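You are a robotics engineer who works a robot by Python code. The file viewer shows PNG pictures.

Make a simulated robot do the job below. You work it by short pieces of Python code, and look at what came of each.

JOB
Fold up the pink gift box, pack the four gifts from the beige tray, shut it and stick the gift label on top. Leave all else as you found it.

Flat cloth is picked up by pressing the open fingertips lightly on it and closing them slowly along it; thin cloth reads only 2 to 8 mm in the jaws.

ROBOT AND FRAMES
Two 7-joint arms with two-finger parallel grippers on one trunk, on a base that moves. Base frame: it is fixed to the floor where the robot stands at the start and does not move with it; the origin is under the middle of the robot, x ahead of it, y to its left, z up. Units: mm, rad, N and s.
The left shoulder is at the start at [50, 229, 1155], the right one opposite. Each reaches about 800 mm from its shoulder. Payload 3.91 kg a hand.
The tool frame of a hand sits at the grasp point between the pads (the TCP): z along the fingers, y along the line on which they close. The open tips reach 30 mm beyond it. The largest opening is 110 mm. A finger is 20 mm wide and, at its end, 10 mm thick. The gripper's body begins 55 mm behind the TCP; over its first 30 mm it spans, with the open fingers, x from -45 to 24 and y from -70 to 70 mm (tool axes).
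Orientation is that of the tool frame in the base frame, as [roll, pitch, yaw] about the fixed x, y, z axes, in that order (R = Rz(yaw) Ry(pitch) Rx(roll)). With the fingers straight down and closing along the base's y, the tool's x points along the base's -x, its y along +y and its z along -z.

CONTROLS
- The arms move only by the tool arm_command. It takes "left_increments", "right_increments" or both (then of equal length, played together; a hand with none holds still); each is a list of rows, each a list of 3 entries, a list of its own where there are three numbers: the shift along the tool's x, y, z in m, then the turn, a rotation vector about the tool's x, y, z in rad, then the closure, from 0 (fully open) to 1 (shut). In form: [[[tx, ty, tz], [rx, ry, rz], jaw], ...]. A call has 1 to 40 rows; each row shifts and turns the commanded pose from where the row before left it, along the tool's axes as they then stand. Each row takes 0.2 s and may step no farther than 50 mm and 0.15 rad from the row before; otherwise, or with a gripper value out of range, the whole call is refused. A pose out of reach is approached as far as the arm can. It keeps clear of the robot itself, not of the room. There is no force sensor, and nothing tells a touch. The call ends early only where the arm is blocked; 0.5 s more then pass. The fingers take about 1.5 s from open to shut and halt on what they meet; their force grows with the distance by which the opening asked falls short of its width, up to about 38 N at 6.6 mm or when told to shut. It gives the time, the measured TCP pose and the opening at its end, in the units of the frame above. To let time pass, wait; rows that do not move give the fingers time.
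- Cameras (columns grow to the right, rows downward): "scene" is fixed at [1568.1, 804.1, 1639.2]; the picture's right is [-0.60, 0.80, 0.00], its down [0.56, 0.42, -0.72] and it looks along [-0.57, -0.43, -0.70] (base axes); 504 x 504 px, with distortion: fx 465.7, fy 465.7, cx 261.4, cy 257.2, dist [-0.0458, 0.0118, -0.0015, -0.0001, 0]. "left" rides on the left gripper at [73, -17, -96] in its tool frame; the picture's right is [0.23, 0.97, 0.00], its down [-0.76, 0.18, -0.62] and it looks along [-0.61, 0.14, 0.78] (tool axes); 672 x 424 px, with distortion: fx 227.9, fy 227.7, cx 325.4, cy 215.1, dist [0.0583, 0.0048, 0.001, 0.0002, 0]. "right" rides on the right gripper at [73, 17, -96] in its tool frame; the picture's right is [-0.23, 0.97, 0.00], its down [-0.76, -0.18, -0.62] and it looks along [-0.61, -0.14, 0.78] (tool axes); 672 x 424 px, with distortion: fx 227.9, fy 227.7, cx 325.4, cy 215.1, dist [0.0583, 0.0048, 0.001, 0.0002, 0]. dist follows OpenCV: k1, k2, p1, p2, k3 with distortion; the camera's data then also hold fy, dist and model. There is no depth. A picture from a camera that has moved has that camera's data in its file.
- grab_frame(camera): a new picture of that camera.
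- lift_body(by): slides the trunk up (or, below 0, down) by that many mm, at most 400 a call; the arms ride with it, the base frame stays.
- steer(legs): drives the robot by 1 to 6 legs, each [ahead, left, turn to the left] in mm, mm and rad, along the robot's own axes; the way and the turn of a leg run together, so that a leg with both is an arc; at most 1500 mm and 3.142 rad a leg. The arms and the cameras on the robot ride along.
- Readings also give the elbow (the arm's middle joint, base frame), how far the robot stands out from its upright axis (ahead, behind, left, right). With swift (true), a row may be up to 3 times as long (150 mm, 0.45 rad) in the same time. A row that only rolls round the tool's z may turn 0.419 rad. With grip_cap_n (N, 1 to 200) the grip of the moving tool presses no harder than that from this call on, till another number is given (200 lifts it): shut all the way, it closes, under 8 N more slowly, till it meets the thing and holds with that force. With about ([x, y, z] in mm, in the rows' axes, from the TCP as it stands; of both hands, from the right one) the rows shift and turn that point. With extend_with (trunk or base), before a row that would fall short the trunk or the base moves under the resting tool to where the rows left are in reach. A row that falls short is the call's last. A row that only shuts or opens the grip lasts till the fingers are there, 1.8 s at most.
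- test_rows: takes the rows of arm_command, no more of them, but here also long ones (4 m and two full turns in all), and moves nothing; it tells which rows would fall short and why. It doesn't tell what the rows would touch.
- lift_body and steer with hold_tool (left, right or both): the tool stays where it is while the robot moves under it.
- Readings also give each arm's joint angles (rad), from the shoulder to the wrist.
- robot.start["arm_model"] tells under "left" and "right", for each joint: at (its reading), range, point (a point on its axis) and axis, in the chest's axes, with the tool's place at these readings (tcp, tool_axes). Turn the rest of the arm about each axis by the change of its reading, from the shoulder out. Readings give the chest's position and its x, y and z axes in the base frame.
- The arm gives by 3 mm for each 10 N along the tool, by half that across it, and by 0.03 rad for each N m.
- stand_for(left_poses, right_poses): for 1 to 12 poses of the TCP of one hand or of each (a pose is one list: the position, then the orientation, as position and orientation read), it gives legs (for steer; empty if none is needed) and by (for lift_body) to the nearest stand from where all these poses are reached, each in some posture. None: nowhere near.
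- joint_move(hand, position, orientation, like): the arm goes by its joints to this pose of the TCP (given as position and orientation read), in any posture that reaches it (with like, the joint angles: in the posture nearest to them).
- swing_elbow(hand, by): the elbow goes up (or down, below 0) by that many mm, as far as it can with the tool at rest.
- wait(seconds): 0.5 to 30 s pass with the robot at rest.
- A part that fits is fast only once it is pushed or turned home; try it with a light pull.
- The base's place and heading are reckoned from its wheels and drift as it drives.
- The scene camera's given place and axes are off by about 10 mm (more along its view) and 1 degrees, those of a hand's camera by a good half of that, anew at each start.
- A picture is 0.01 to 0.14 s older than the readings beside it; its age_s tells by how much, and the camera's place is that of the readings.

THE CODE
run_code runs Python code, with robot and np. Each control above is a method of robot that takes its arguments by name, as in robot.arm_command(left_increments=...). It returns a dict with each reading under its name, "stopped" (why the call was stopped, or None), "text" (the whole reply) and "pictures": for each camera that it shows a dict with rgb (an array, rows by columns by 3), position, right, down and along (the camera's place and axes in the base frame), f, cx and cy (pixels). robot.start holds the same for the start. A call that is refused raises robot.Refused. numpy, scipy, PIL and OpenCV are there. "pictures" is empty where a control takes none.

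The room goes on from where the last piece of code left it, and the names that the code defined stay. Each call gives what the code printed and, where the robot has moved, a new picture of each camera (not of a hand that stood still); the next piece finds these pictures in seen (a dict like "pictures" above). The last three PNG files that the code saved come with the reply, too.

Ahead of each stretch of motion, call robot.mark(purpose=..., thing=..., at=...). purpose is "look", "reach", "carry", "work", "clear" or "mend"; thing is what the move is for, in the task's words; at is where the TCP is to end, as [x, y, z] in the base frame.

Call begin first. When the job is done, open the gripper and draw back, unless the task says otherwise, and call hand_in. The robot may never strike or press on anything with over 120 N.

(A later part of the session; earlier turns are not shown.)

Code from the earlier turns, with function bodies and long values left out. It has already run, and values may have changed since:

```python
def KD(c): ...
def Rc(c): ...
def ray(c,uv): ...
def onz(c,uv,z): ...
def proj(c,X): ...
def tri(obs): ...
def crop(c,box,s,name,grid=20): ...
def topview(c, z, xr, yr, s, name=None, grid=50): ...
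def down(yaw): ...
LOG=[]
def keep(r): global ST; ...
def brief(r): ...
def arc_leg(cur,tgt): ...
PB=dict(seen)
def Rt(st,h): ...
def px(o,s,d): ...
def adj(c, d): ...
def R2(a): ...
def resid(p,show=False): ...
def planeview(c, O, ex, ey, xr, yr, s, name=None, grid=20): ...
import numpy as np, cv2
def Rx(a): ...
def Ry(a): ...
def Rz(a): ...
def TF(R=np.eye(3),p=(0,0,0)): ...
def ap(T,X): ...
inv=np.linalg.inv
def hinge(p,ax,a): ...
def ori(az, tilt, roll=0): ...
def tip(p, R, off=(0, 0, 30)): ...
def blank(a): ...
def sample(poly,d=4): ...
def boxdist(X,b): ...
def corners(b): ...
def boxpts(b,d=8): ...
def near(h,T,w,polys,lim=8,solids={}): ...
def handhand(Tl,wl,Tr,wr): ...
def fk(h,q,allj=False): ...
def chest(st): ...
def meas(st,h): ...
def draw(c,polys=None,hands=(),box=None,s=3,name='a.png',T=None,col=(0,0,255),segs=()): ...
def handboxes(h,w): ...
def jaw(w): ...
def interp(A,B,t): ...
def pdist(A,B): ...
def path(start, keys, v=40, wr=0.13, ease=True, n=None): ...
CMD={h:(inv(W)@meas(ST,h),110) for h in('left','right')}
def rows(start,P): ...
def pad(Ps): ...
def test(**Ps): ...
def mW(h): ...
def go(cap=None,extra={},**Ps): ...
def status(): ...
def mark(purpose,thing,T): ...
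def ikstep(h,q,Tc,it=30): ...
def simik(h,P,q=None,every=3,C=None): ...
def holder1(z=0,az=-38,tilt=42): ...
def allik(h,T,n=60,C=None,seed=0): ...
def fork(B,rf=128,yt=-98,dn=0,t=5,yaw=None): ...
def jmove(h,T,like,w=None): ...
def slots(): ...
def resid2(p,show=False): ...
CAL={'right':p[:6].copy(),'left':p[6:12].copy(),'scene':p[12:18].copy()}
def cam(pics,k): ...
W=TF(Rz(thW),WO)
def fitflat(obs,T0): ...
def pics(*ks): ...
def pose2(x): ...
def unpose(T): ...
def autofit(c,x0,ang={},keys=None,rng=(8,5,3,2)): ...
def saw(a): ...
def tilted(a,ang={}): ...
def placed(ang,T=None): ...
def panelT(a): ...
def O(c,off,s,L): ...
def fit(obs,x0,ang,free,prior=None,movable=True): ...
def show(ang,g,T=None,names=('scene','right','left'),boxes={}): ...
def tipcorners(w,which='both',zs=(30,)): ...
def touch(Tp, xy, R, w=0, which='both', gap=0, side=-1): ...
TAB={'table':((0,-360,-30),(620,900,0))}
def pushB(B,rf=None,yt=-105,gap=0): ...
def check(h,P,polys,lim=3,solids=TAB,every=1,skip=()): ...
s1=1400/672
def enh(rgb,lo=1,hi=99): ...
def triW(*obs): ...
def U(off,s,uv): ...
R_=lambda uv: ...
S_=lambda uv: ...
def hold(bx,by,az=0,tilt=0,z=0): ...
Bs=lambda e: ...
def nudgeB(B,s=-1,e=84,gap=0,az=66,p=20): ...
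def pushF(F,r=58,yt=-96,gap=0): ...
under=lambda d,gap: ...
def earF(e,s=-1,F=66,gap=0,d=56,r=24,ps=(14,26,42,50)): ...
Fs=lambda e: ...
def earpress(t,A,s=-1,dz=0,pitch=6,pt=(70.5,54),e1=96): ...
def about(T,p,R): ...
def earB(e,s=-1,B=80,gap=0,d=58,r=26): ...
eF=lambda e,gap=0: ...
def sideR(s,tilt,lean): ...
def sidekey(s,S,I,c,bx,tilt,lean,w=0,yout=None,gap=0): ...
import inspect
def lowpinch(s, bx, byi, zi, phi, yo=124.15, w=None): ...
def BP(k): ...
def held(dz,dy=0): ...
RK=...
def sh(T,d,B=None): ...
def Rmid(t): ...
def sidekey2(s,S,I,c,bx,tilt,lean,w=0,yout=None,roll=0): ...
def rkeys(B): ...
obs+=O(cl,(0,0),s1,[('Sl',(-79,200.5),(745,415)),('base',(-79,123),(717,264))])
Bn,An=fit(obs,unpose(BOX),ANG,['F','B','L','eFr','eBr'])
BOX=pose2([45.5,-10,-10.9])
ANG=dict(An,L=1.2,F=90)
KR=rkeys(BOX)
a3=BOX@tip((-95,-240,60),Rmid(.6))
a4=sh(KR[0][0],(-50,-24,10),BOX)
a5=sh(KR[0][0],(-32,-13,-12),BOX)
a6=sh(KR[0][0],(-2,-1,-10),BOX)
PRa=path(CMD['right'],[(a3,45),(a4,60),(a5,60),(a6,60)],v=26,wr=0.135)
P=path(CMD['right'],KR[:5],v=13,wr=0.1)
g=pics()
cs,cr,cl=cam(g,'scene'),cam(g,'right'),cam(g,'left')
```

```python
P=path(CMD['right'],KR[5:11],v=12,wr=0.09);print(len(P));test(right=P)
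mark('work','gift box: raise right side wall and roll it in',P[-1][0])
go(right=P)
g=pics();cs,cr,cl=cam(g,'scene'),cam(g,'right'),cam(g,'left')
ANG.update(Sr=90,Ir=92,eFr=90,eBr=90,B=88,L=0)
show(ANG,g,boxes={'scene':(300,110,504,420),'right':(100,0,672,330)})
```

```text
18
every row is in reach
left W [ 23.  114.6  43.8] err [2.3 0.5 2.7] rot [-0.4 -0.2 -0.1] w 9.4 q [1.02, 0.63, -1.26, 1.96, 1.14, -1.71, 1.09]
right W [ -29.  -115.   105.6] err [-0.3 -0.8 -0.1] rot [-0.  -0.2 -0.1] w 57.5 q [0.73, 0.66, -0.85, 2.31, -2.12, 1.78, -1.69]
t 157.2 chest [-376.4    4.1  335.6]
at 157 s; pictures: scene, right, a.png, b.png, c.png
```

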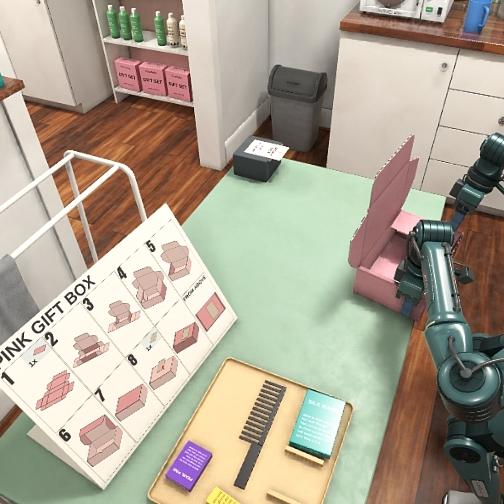

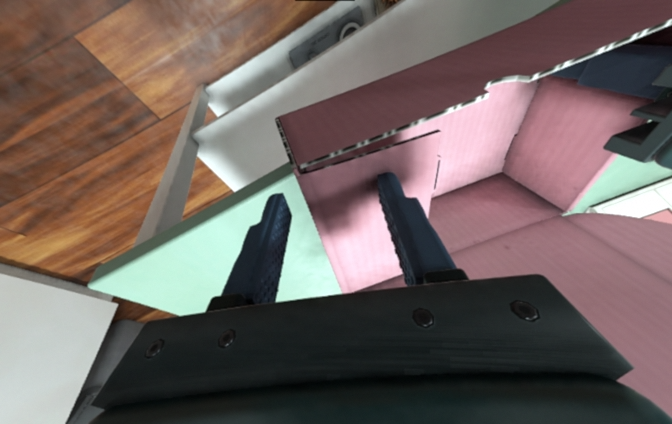

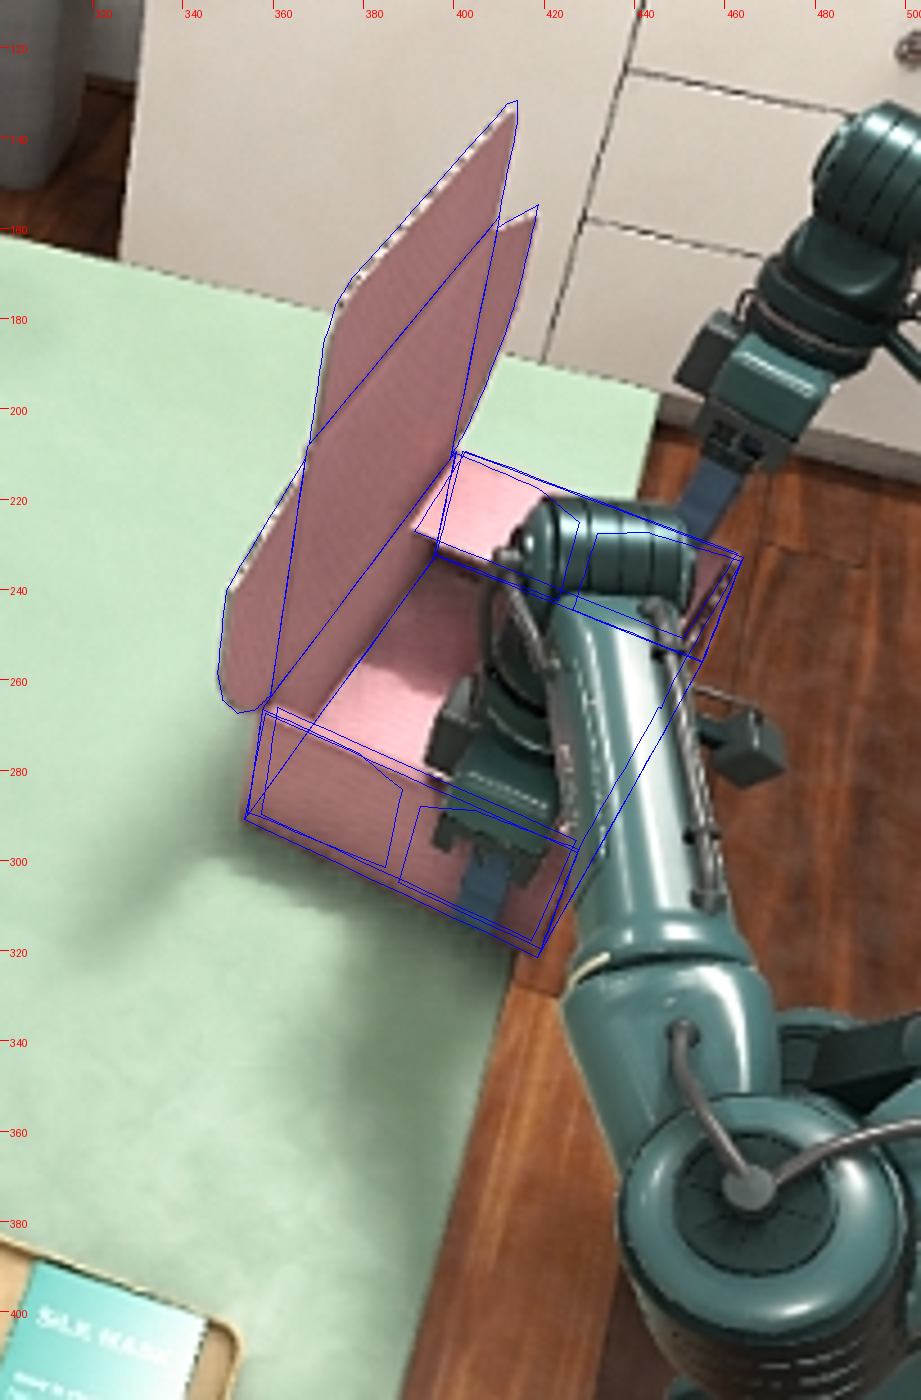

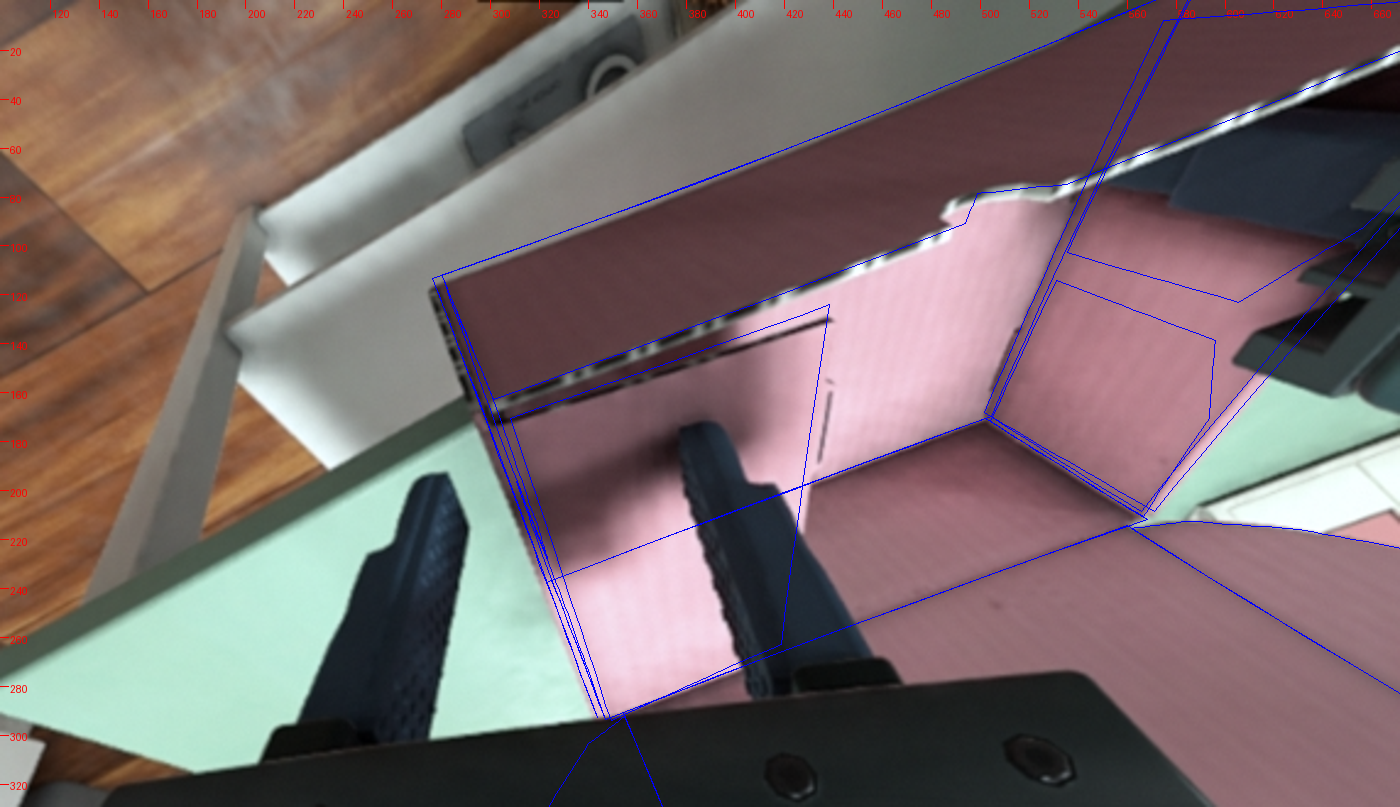

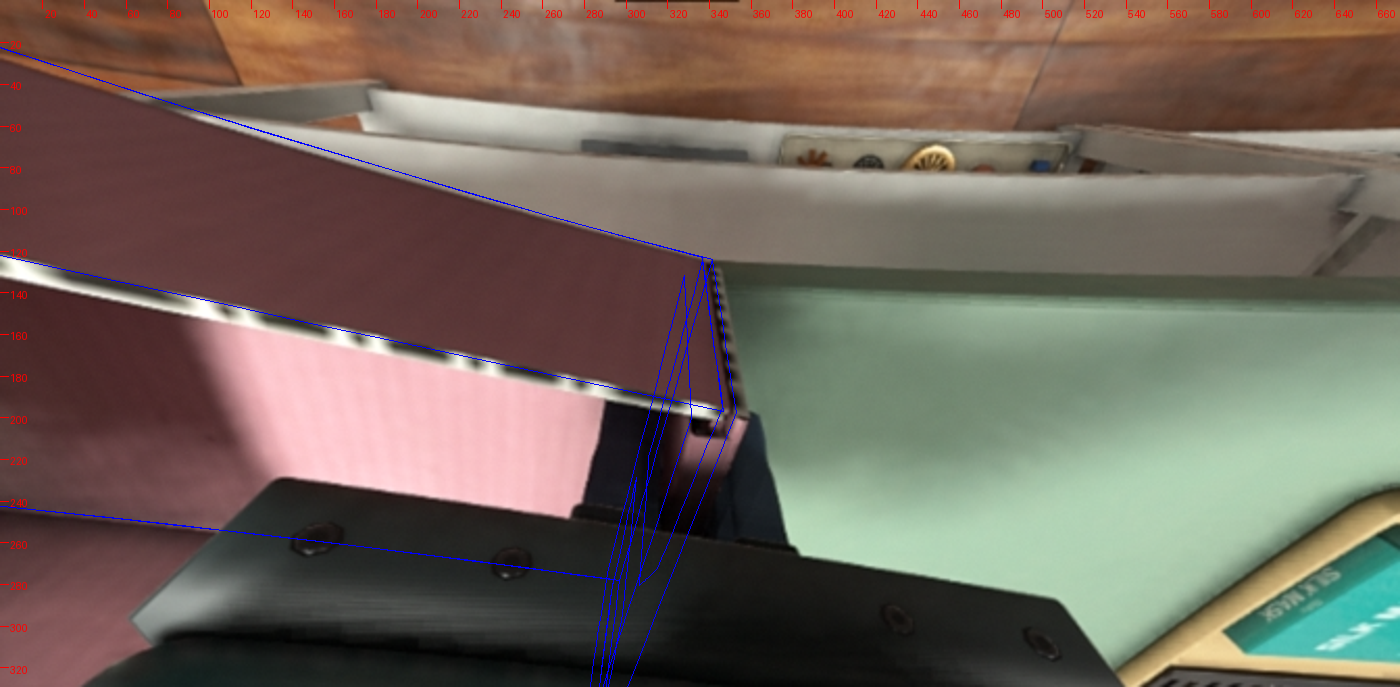

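```python
print(robot.start['stands out'],robot.start['left_position'],robot.start['right_position'],[r['stands out'] for r in LOG[:4]])
Bq=sh(BOX,(1.5,-0.8,0),BOX)
def BP(k): return (Bq@k[0],float(k[1]))
ks=[(Bq@inv(BOX)@T,w) for T,w in KR[11:13]]+[BP(lowpinch(-1,-48,82,38,0.5,yo=125.5)),BP(lowpinch(-1,-47,89,24,4,yo=125))]
k2=BP(lowpinch(-1,-46,92,14,6));k3=BP(lowpinch(-1,-46,114,15.5,5))
P=path(CMD['right'],ks+[k2],v=9,wr=0.07)+path(k2,[k3],n=6)+[(k3[0],k3[1]-4),(k3[0],8.3),(k3[0],8.3)]
print(len(P),[round(float(w),1) for T,w in P]);test(right=P)
print([round(handhand(*CMD['left'],T,w)) for T,w in P])
mark('work','gift box: roll right inner wall in and press it out',P[-1][0])
go(right=P)
g=pics();cs,cr,cl=cam(g,'scene'),cam(g,'right'),cam(g,'left')
ANG.update(Ir=180);show(ANG,g,boxes={'scene':(300,110,504,420),'right':(260,100,460,280)},names=('scene','right'))
```

```text
[461.0, 295.0, 574.0, 334.0] [399.3, 405.9, 1101.3] [415.9, 9.0, 1093.8] [[461.0, 295.0, 574.0, 334.0], [461.0, 295.0, 574.0, 334.0], [671.0, 295.0, 574.0, 487.0], [671.0, 295.0, 454.0, 487.0]]
20 [55.0, 49.9, 46.6, 44.3, 43.9, 43.9, 43.9, 43.6, 40.9, 39.2, 38.8, 36.5, 31.8, 27.2, 22.6, 18.0, 15.6, 11.6, 8.3, 8.3]
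every row is in reach
[110, 104, 99, 96, 92, 89, 86, 82, 80, 77, 76, 77, 80, 82, 85, 88, 89, 89, 89, 89]
left W [ 20.9 115.   44. ] err [0.2 0.9 2.9] rot [-0.3 -0.2 -0. ] w 9.5 q [1.02, 0.63, -1.26, 1.96, 1.14, -1.7, 1.09]
right W [ -19.5 -120.2   48.7] err [ 1.4 -0.8  2.6] rot [ 1.8 -0.4  0.1] w 11.3 q [1.08, 0.62, -1.37, 2.05, -1.96, 1.72, -1.61]
t 161.3 chest [-376.     4.3  335.6]
at 161 s; pictures: scene, right, a.png, b.png
```

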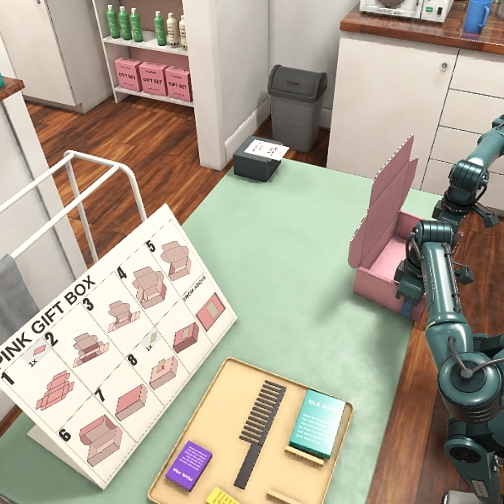

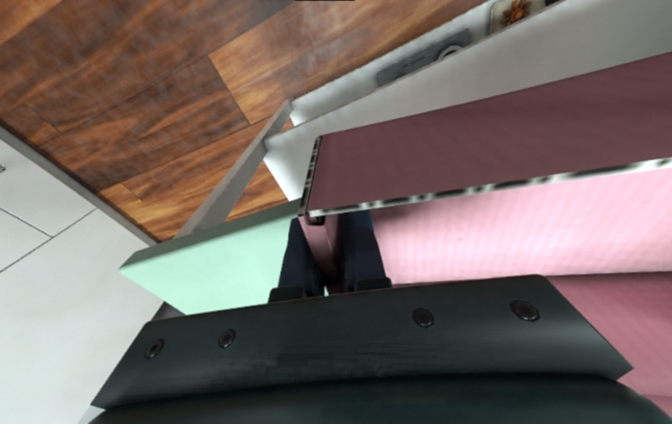

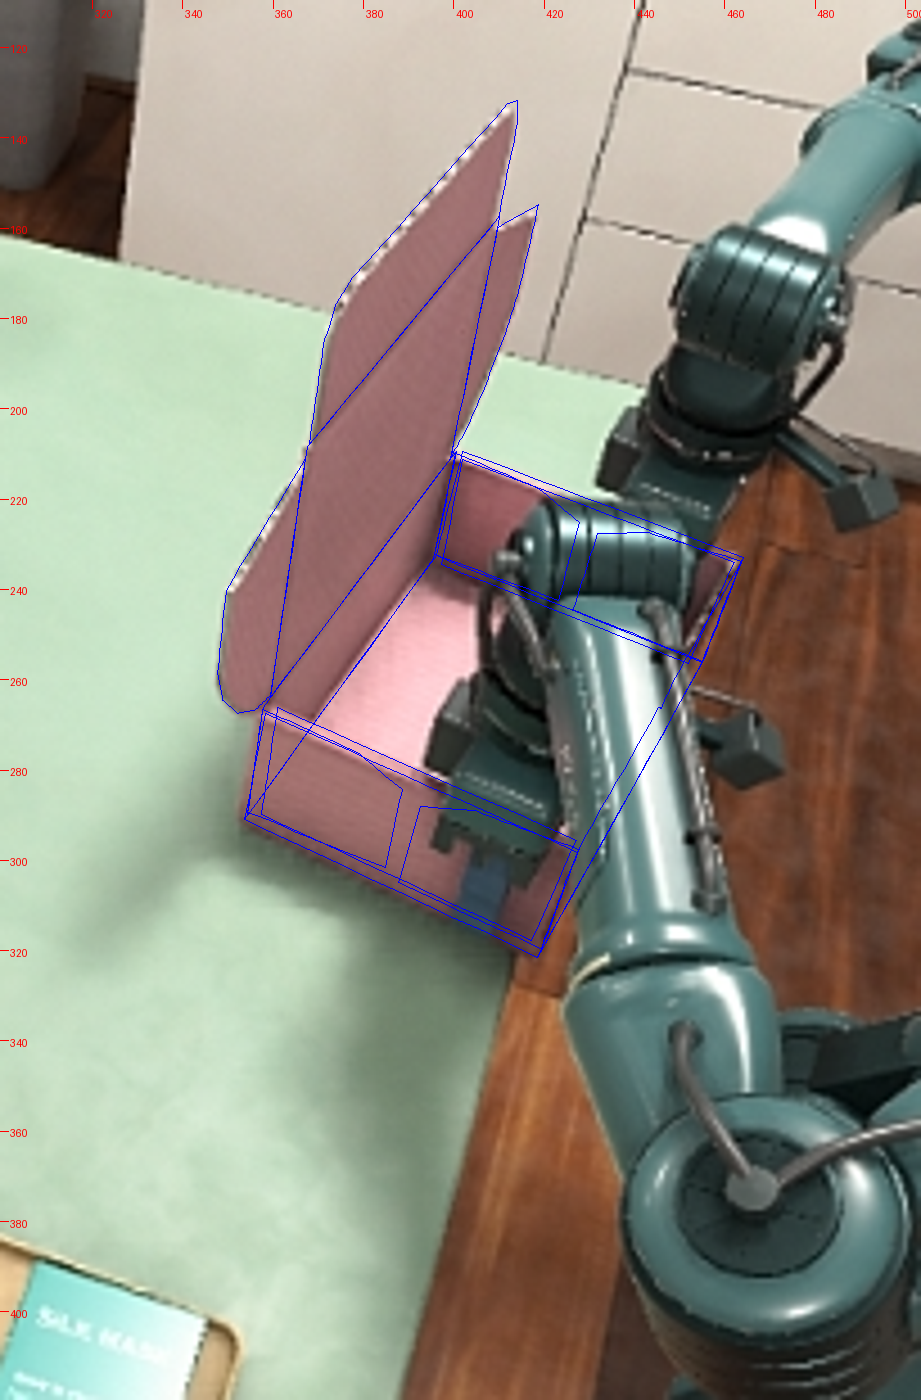

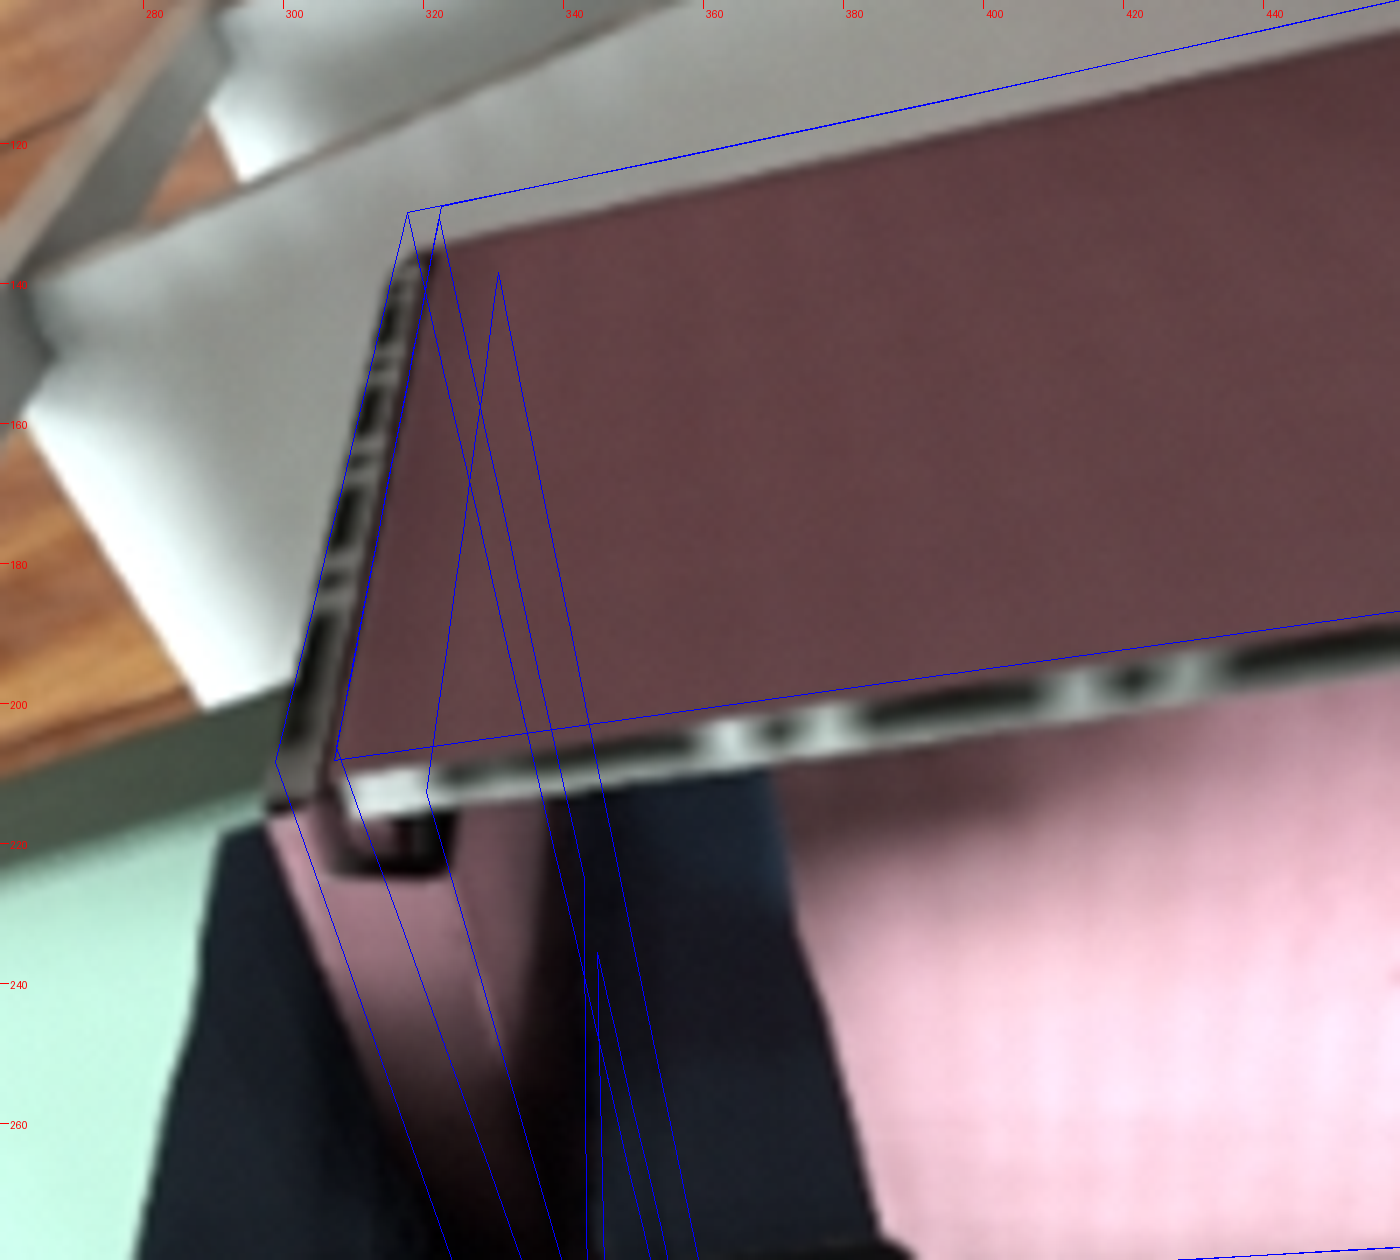

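```python
crop(robot.start['pictures']['scene'],(0,0,504,504),2.5,'a.png')
crop(cs,(380,330,504,504),7,'b.png')
print([(r['time'],r['stands out'],r['robot x, y, heading']) for r in LOG[::4]])
print(min(r['stands out'][0] for r in LOG),min(r['stands out'][3] for r in LOG))
```

```text
[(5.7, [461.0, 295.0, 574.0, 334.0], [-35.9, 561.2, -0.005]), (24.4, [671.0, 295.0, 427.0, 487.0], [664.6, 1025.4, -1.366]), (34.5, [671.0, 295.0, 462.0, 487.0], [664.6, 1025.3, -1.366]), (46.8, [605.0, 295.0, 461.0, 488.0], [664.6, 1025.4, -1.366]), (57.0, [483.0, 295.0, 545.0, 539.0], [664.6, 1025.4, -1.366]), (72.1, [477.0, 295.0, 396.0, 565.0], [664.6, 1025.4, -1.366]), (84.2, [479.0, 295.0, 396.0, 591.0], [664.6, 1025.4, -1.366]), (101.3, [584.0, 295.0, 465.0, 529.0], [664.6, 1025.4, -1.366]), (114.1, [458.0, 295.0, 519.0, 529.0], [664.6, 1025.4, -1.366]), (132.3, [460.0, 295.0, 474.0, 522.0], [664.6, 1025.4, -1.366]), (145.4, [459.0, 295.0, 462.0, 521.0], [664.6, 1025.4, -1.366]), (157.2, [440.0, 295.0, 462.0, 478.0], [664.6, 1025.4, -1.366])]
439.0 334.0
at 161 s; pictures: a.png, b.png
```

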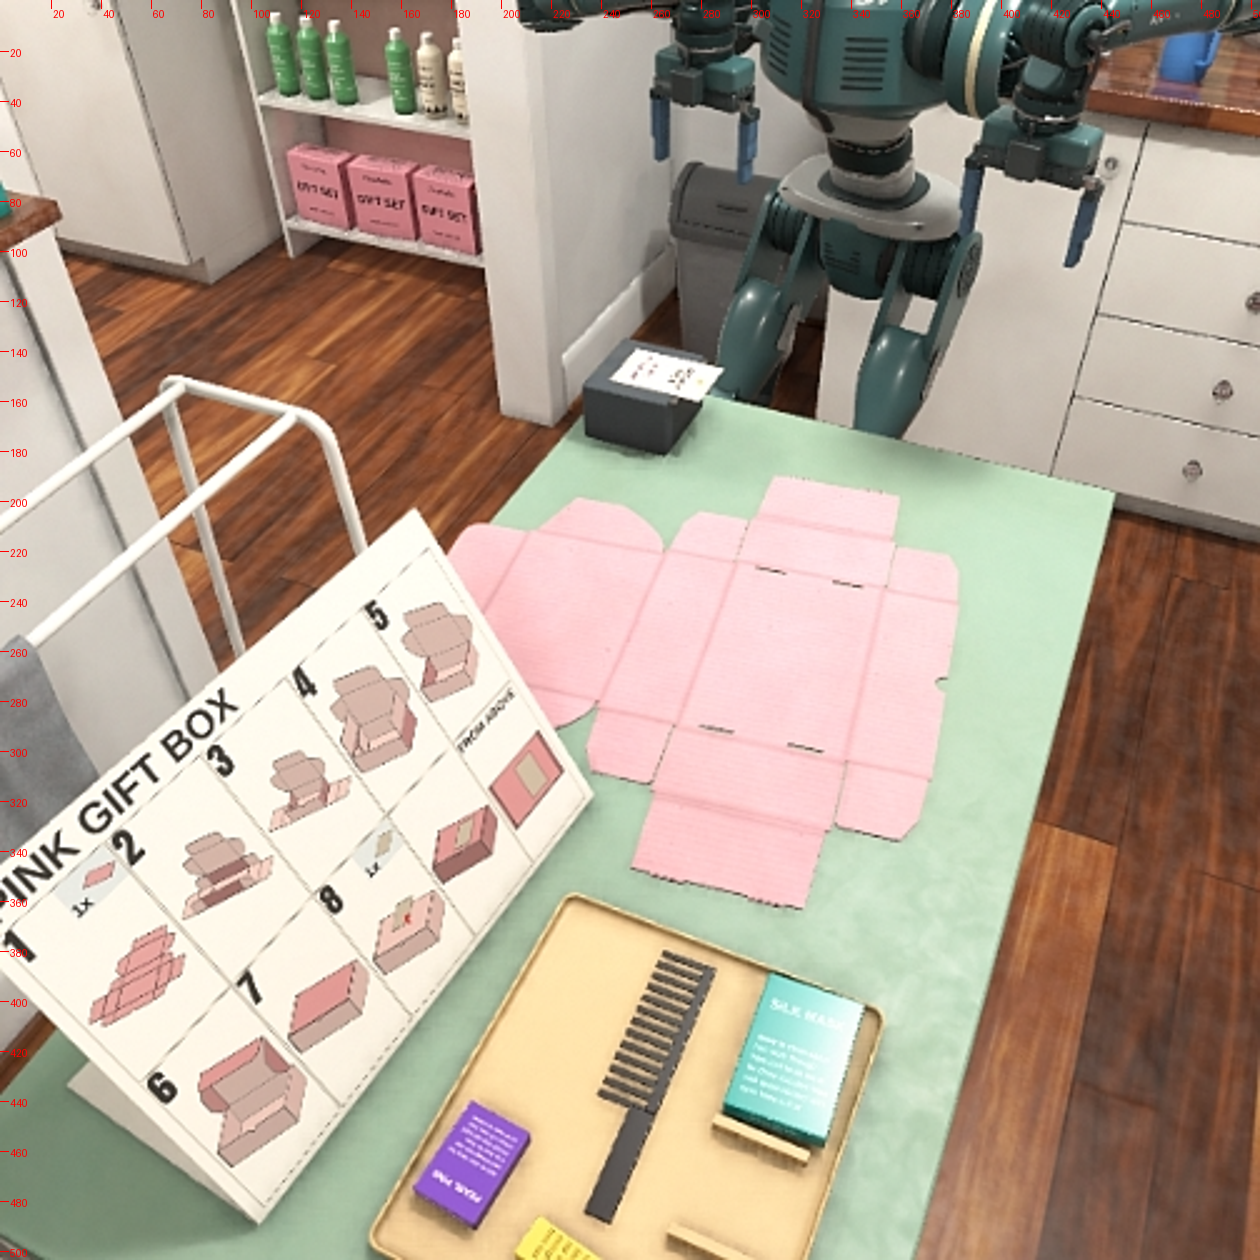

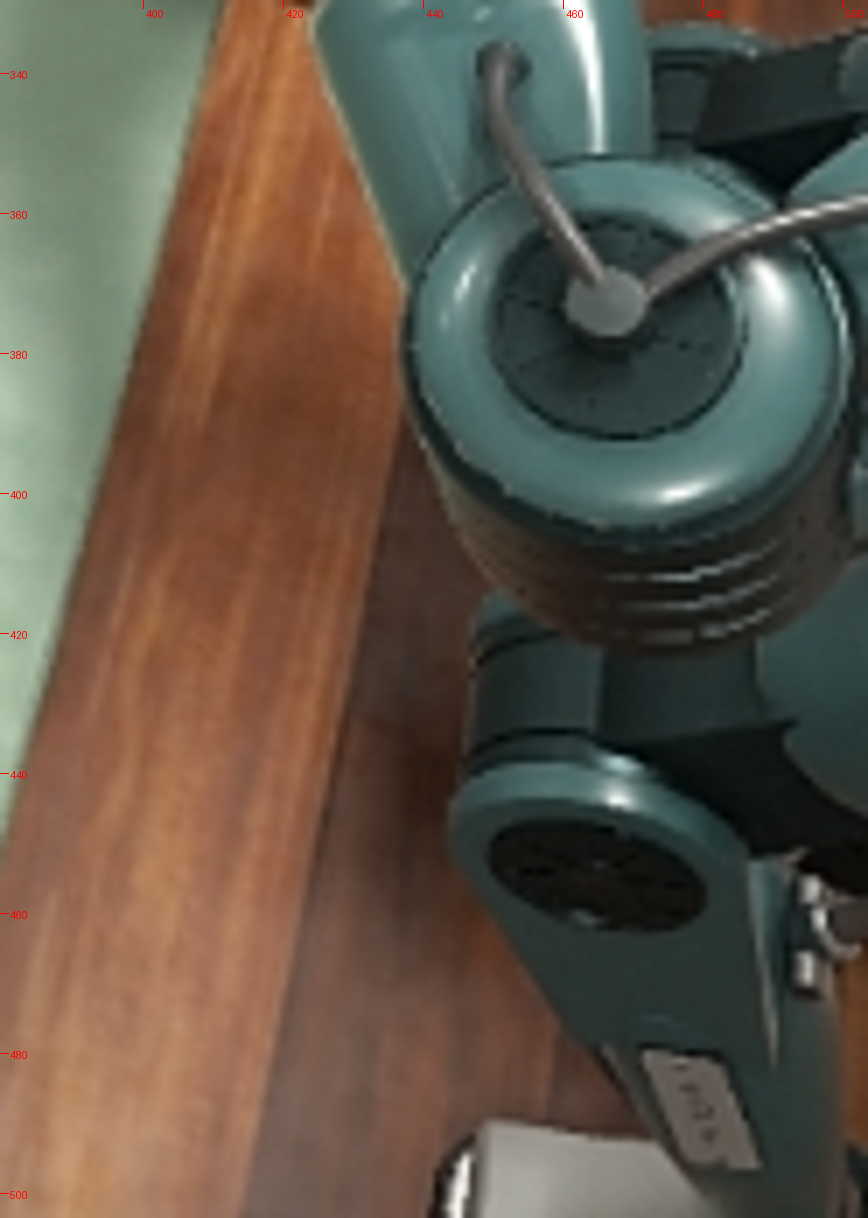

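```python
for z in(0,60,120,200): print('foot',z,ap(inv(W),onz(cs,(441,500),z)))
for z in(300,400,500,600,700): print('leg joint front',z,ap(inv(W),onz(cs,(444,447),z)))
# start picture: knees/legs seen from the front
c0=adj(robot.start['pictures']['scene'],CAL['scene'])
for k in('left','right'): crop(robot.start['pictures'][k],(0,0,672,424),2,k+'0.png')
crop(PB['scene'] if 'scene' in PB else cs,(0,0,504,504),2,'c.png')
```

```text
foot 0 [[-273.6  130.6 -819.5]]
foot 60 [[-261.9  156.3 -759.5]]
foot 120 [[-250.1  182.  -699.5]]
foot 200 [[-234.4  216.2 -619.5]]
leg joint front 300 [[-199.1  107.  -519.5]]
leg joint front 400 [[-180.7  161.2 -419.5]]
leg joint front 500 [[-162.3  215.4 -319.5]]
leg joint front 600 [[-143.9  269.6 -219.5]]
leg joint front 700 [[-125.5  323.8 -119.5]]
at 161 s; pictures: left0.png, right0.png, c.png
```

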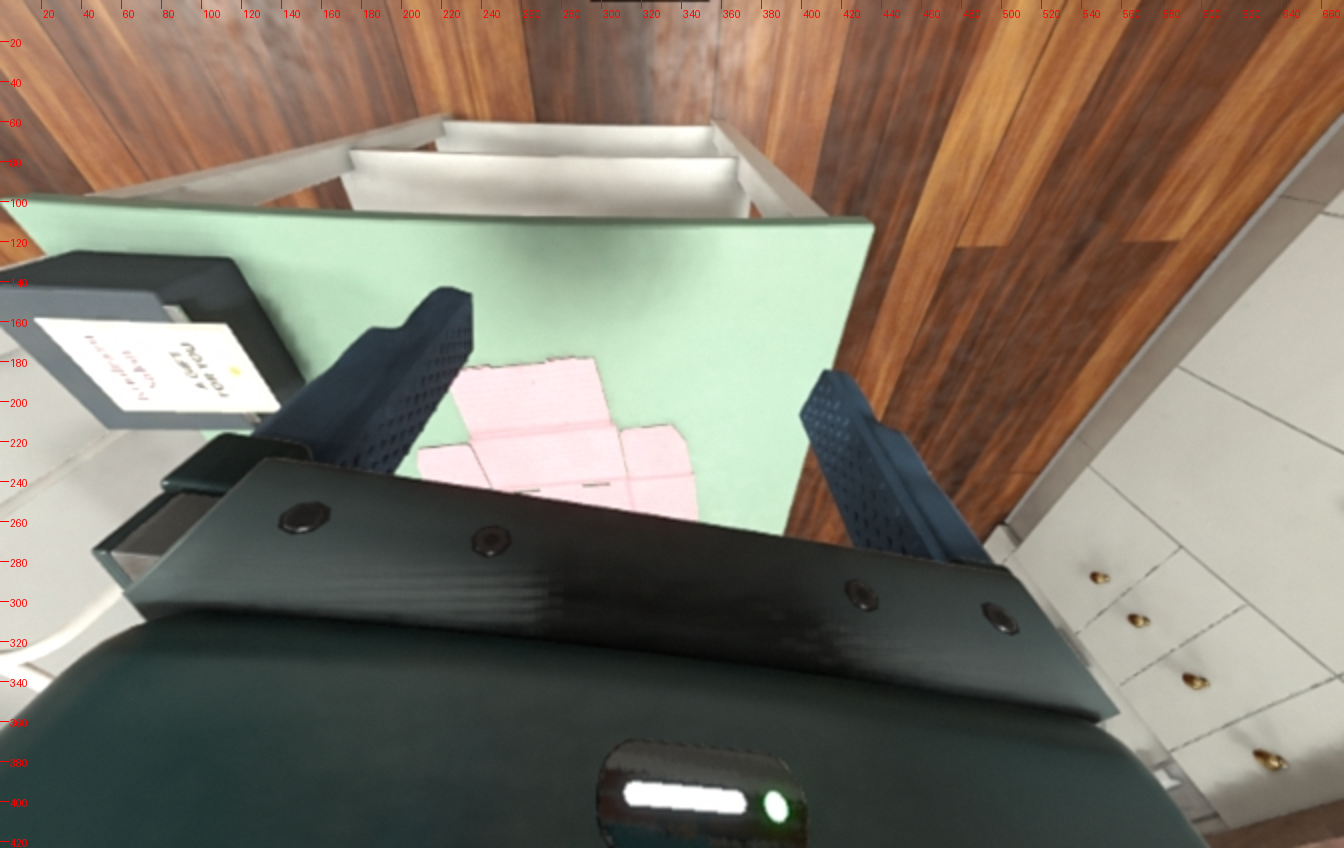

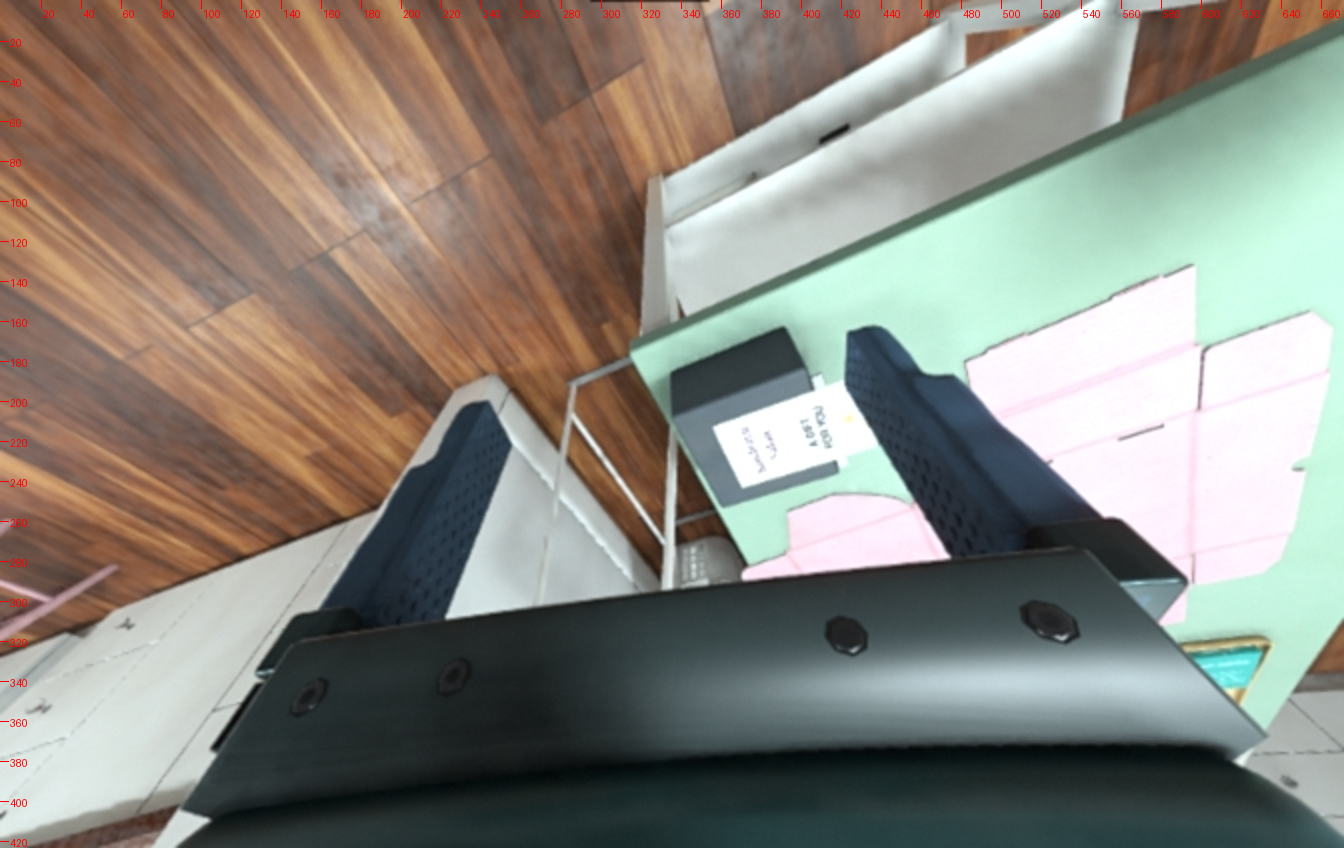

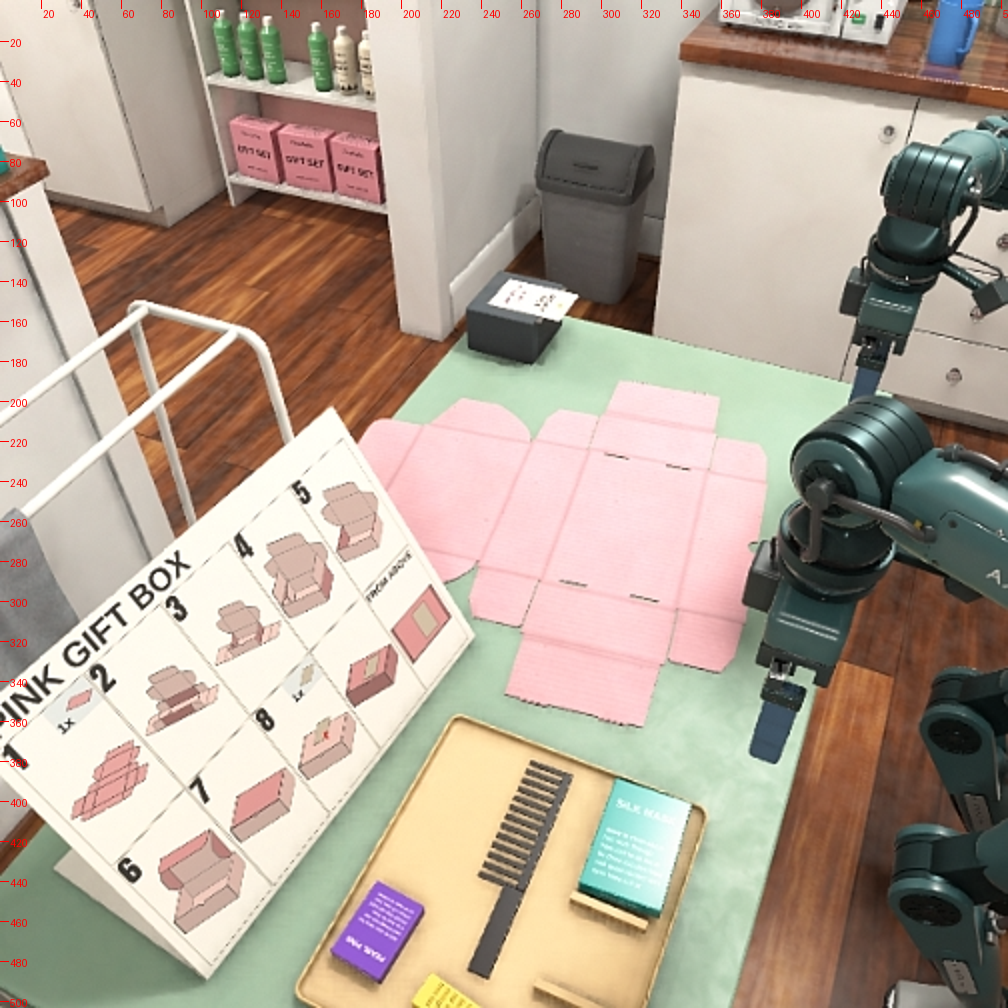

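```python
ML,MR=mW('left'),mW('right')
cL=ap(ML,[0,0,-31]);cR=ap(MR,[0,0,-31]);d=cL-cR
print(cL,cR,np.hypot(*d[:2]),np.degrees(np.arctan2(-d[0],d[1])))
obs=O(cr,(260,100),7,[('Sr',(-79,-200.5),(288,805)),('F',(-157,-120),(347,797)),('base',(-79,-123),(412,255))])
obs+=O(cl,(0,0),s1,[('Sl',(-79,200.5),(745,415)),('base',(-79,123),(717,264))])
Bn,An=fit(obs,unpose(BOX),ANG,['F'])
BOX=Bn;ANG=An
x=unpose(BOX);hd=ST['robot x, y, heading'];thw=np.arctan2(W[1,0],W[0,0]);dth=thw-hd[2];print(x,np.degrees(dth))
cur=np.array(hd,float);tg=ap(W,[-296,192,0])[0] if ap(W,[-296,192,0]).ndim>1 else ap(W,[-296,192,0])
tgt=np.array([tg[0],tg[1],thw]);leg=arc_leg(cur,tgt);print(cur,tgt,leg)
def P2(p): return TF((p[0],p[1],0),Rz(np.degrees(p[2]))) if 1 else None
try: G=inv(W)@P2(tgt)@inv(P2(cur))@W
except Exception as e: print(e)
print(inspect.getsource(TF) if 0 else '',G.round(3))
```

```text
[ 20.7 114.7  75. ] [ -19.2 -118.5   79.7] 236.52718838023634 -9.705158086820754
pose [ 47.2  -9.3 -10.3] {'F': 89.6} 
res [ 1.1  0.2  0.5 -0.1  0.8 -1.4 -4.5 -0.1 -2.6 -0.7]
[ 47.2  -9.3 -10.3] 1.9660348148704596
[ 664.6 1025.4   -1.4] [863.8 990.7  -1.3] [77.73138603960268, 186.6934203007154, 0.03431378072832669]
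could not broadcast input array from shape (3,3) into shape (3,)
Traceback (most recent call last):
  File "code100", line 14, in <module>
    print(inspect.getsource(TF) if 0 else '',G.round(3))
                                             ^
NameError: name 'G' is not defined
at 161 s; pictures: none, as the robot has not moved
```

```python
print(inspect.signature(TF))
def P2(p): return TF(Rz(np.degrees(p[2])),(p[0],p[1],0))
G=inv(W)@P2(tgt)@inv(P2(cur))@W
BT_=pose2([150,188,0]);Bmid=inv(G)@BT_;print(unpose(Bmid))
HLb=inv(BOX)@ML;HRb=inv(BOX)@MR
print(HLb.round(2),HRb.round(2))
wl,wr_=CMD['left'][1],CMD['right'][1]
def both(B,dz): return (sh(B@HLb,(0,0,dz)),wl),(sh(B@HRb,(0,0,dz)),wr_)
Bs_=[(interp(BOX,Bmid,t),dz) for t,dz in[(0,1),(.03,5),(.15,8),(.35,9),(.58,9),(.8,9),(.95,9),(1,9)]]
PL_=[both(*b)[0] for b in Bs_];PR_=[both(*b)[1] for b in Bs_]
test(left=PL_,right=PR_);simik('left',PL_,every=7);simik('right',PR_,every=7)
```

```text
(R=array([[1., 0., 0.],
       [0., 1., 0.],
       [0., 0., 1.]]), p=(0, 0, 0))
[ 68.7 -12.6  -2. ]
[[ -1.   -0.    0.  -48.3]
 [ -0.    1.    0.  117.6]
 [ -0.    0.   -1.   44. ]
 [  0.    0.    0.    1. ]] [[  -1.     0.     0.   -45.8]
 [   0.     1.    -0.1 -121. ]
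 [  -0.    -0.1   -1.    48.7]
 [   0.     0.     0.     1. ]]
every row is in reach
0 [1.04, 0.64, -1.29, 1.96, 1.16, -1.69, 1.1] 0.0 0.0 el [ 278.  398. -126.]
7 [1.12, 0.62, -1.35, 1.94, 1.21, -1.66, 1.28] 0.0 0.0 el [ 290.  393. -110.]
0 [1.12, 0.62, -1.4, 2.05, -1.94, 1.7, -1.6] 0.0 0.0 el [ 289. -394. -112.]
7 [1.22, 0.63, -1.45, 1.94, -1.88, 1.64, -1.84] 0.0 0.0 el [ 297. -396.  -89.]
at 161 s; pictures: scene
```

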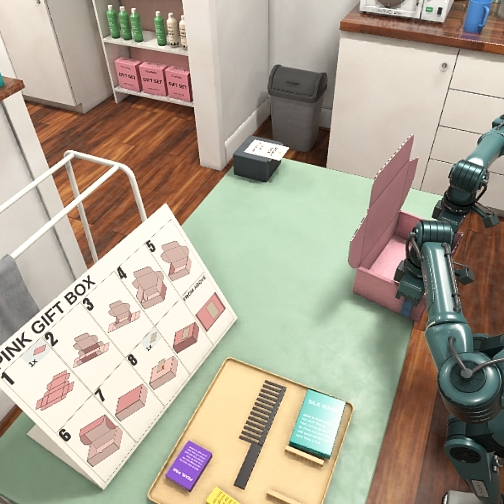

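```python
mark('carry','gift box: onto the table beside the tray',BT_@HLb)
go(left=PL_,right=PR_)
g=pics();cs,cr,cl=cam(g,'scene'),cam(g,'right'),cam(g,'left')
show(ANG,g,T=sh(Bmid,(0,0,9)),boxes={'scene':(300,110,504,420),'right':(200,80,560,280),'left':(100,80,460,280)})
```

```text
left W [ 24.2 106.4  53.3] err [-0.3 -0.2  0.3] rot [-0.2 -0.2  0. ] w 9.4 q [1.02, 0.6, -1.24, 1.95, 1.14, -1.74, 1.24]
right W [  20.7 -132.1   58.5] err [ 1.9 -0.   0.8] rot [ 1.  -0.   0.2] w 10.4 q [1.14, 0.63, -1.35, 1.94, -1.92, 1.69, -1.88]
t 163.5 chest [-374.8    3.7  335.5]
at 163 s; pictures: scene, right, left, a.png, b.png, c.png
```

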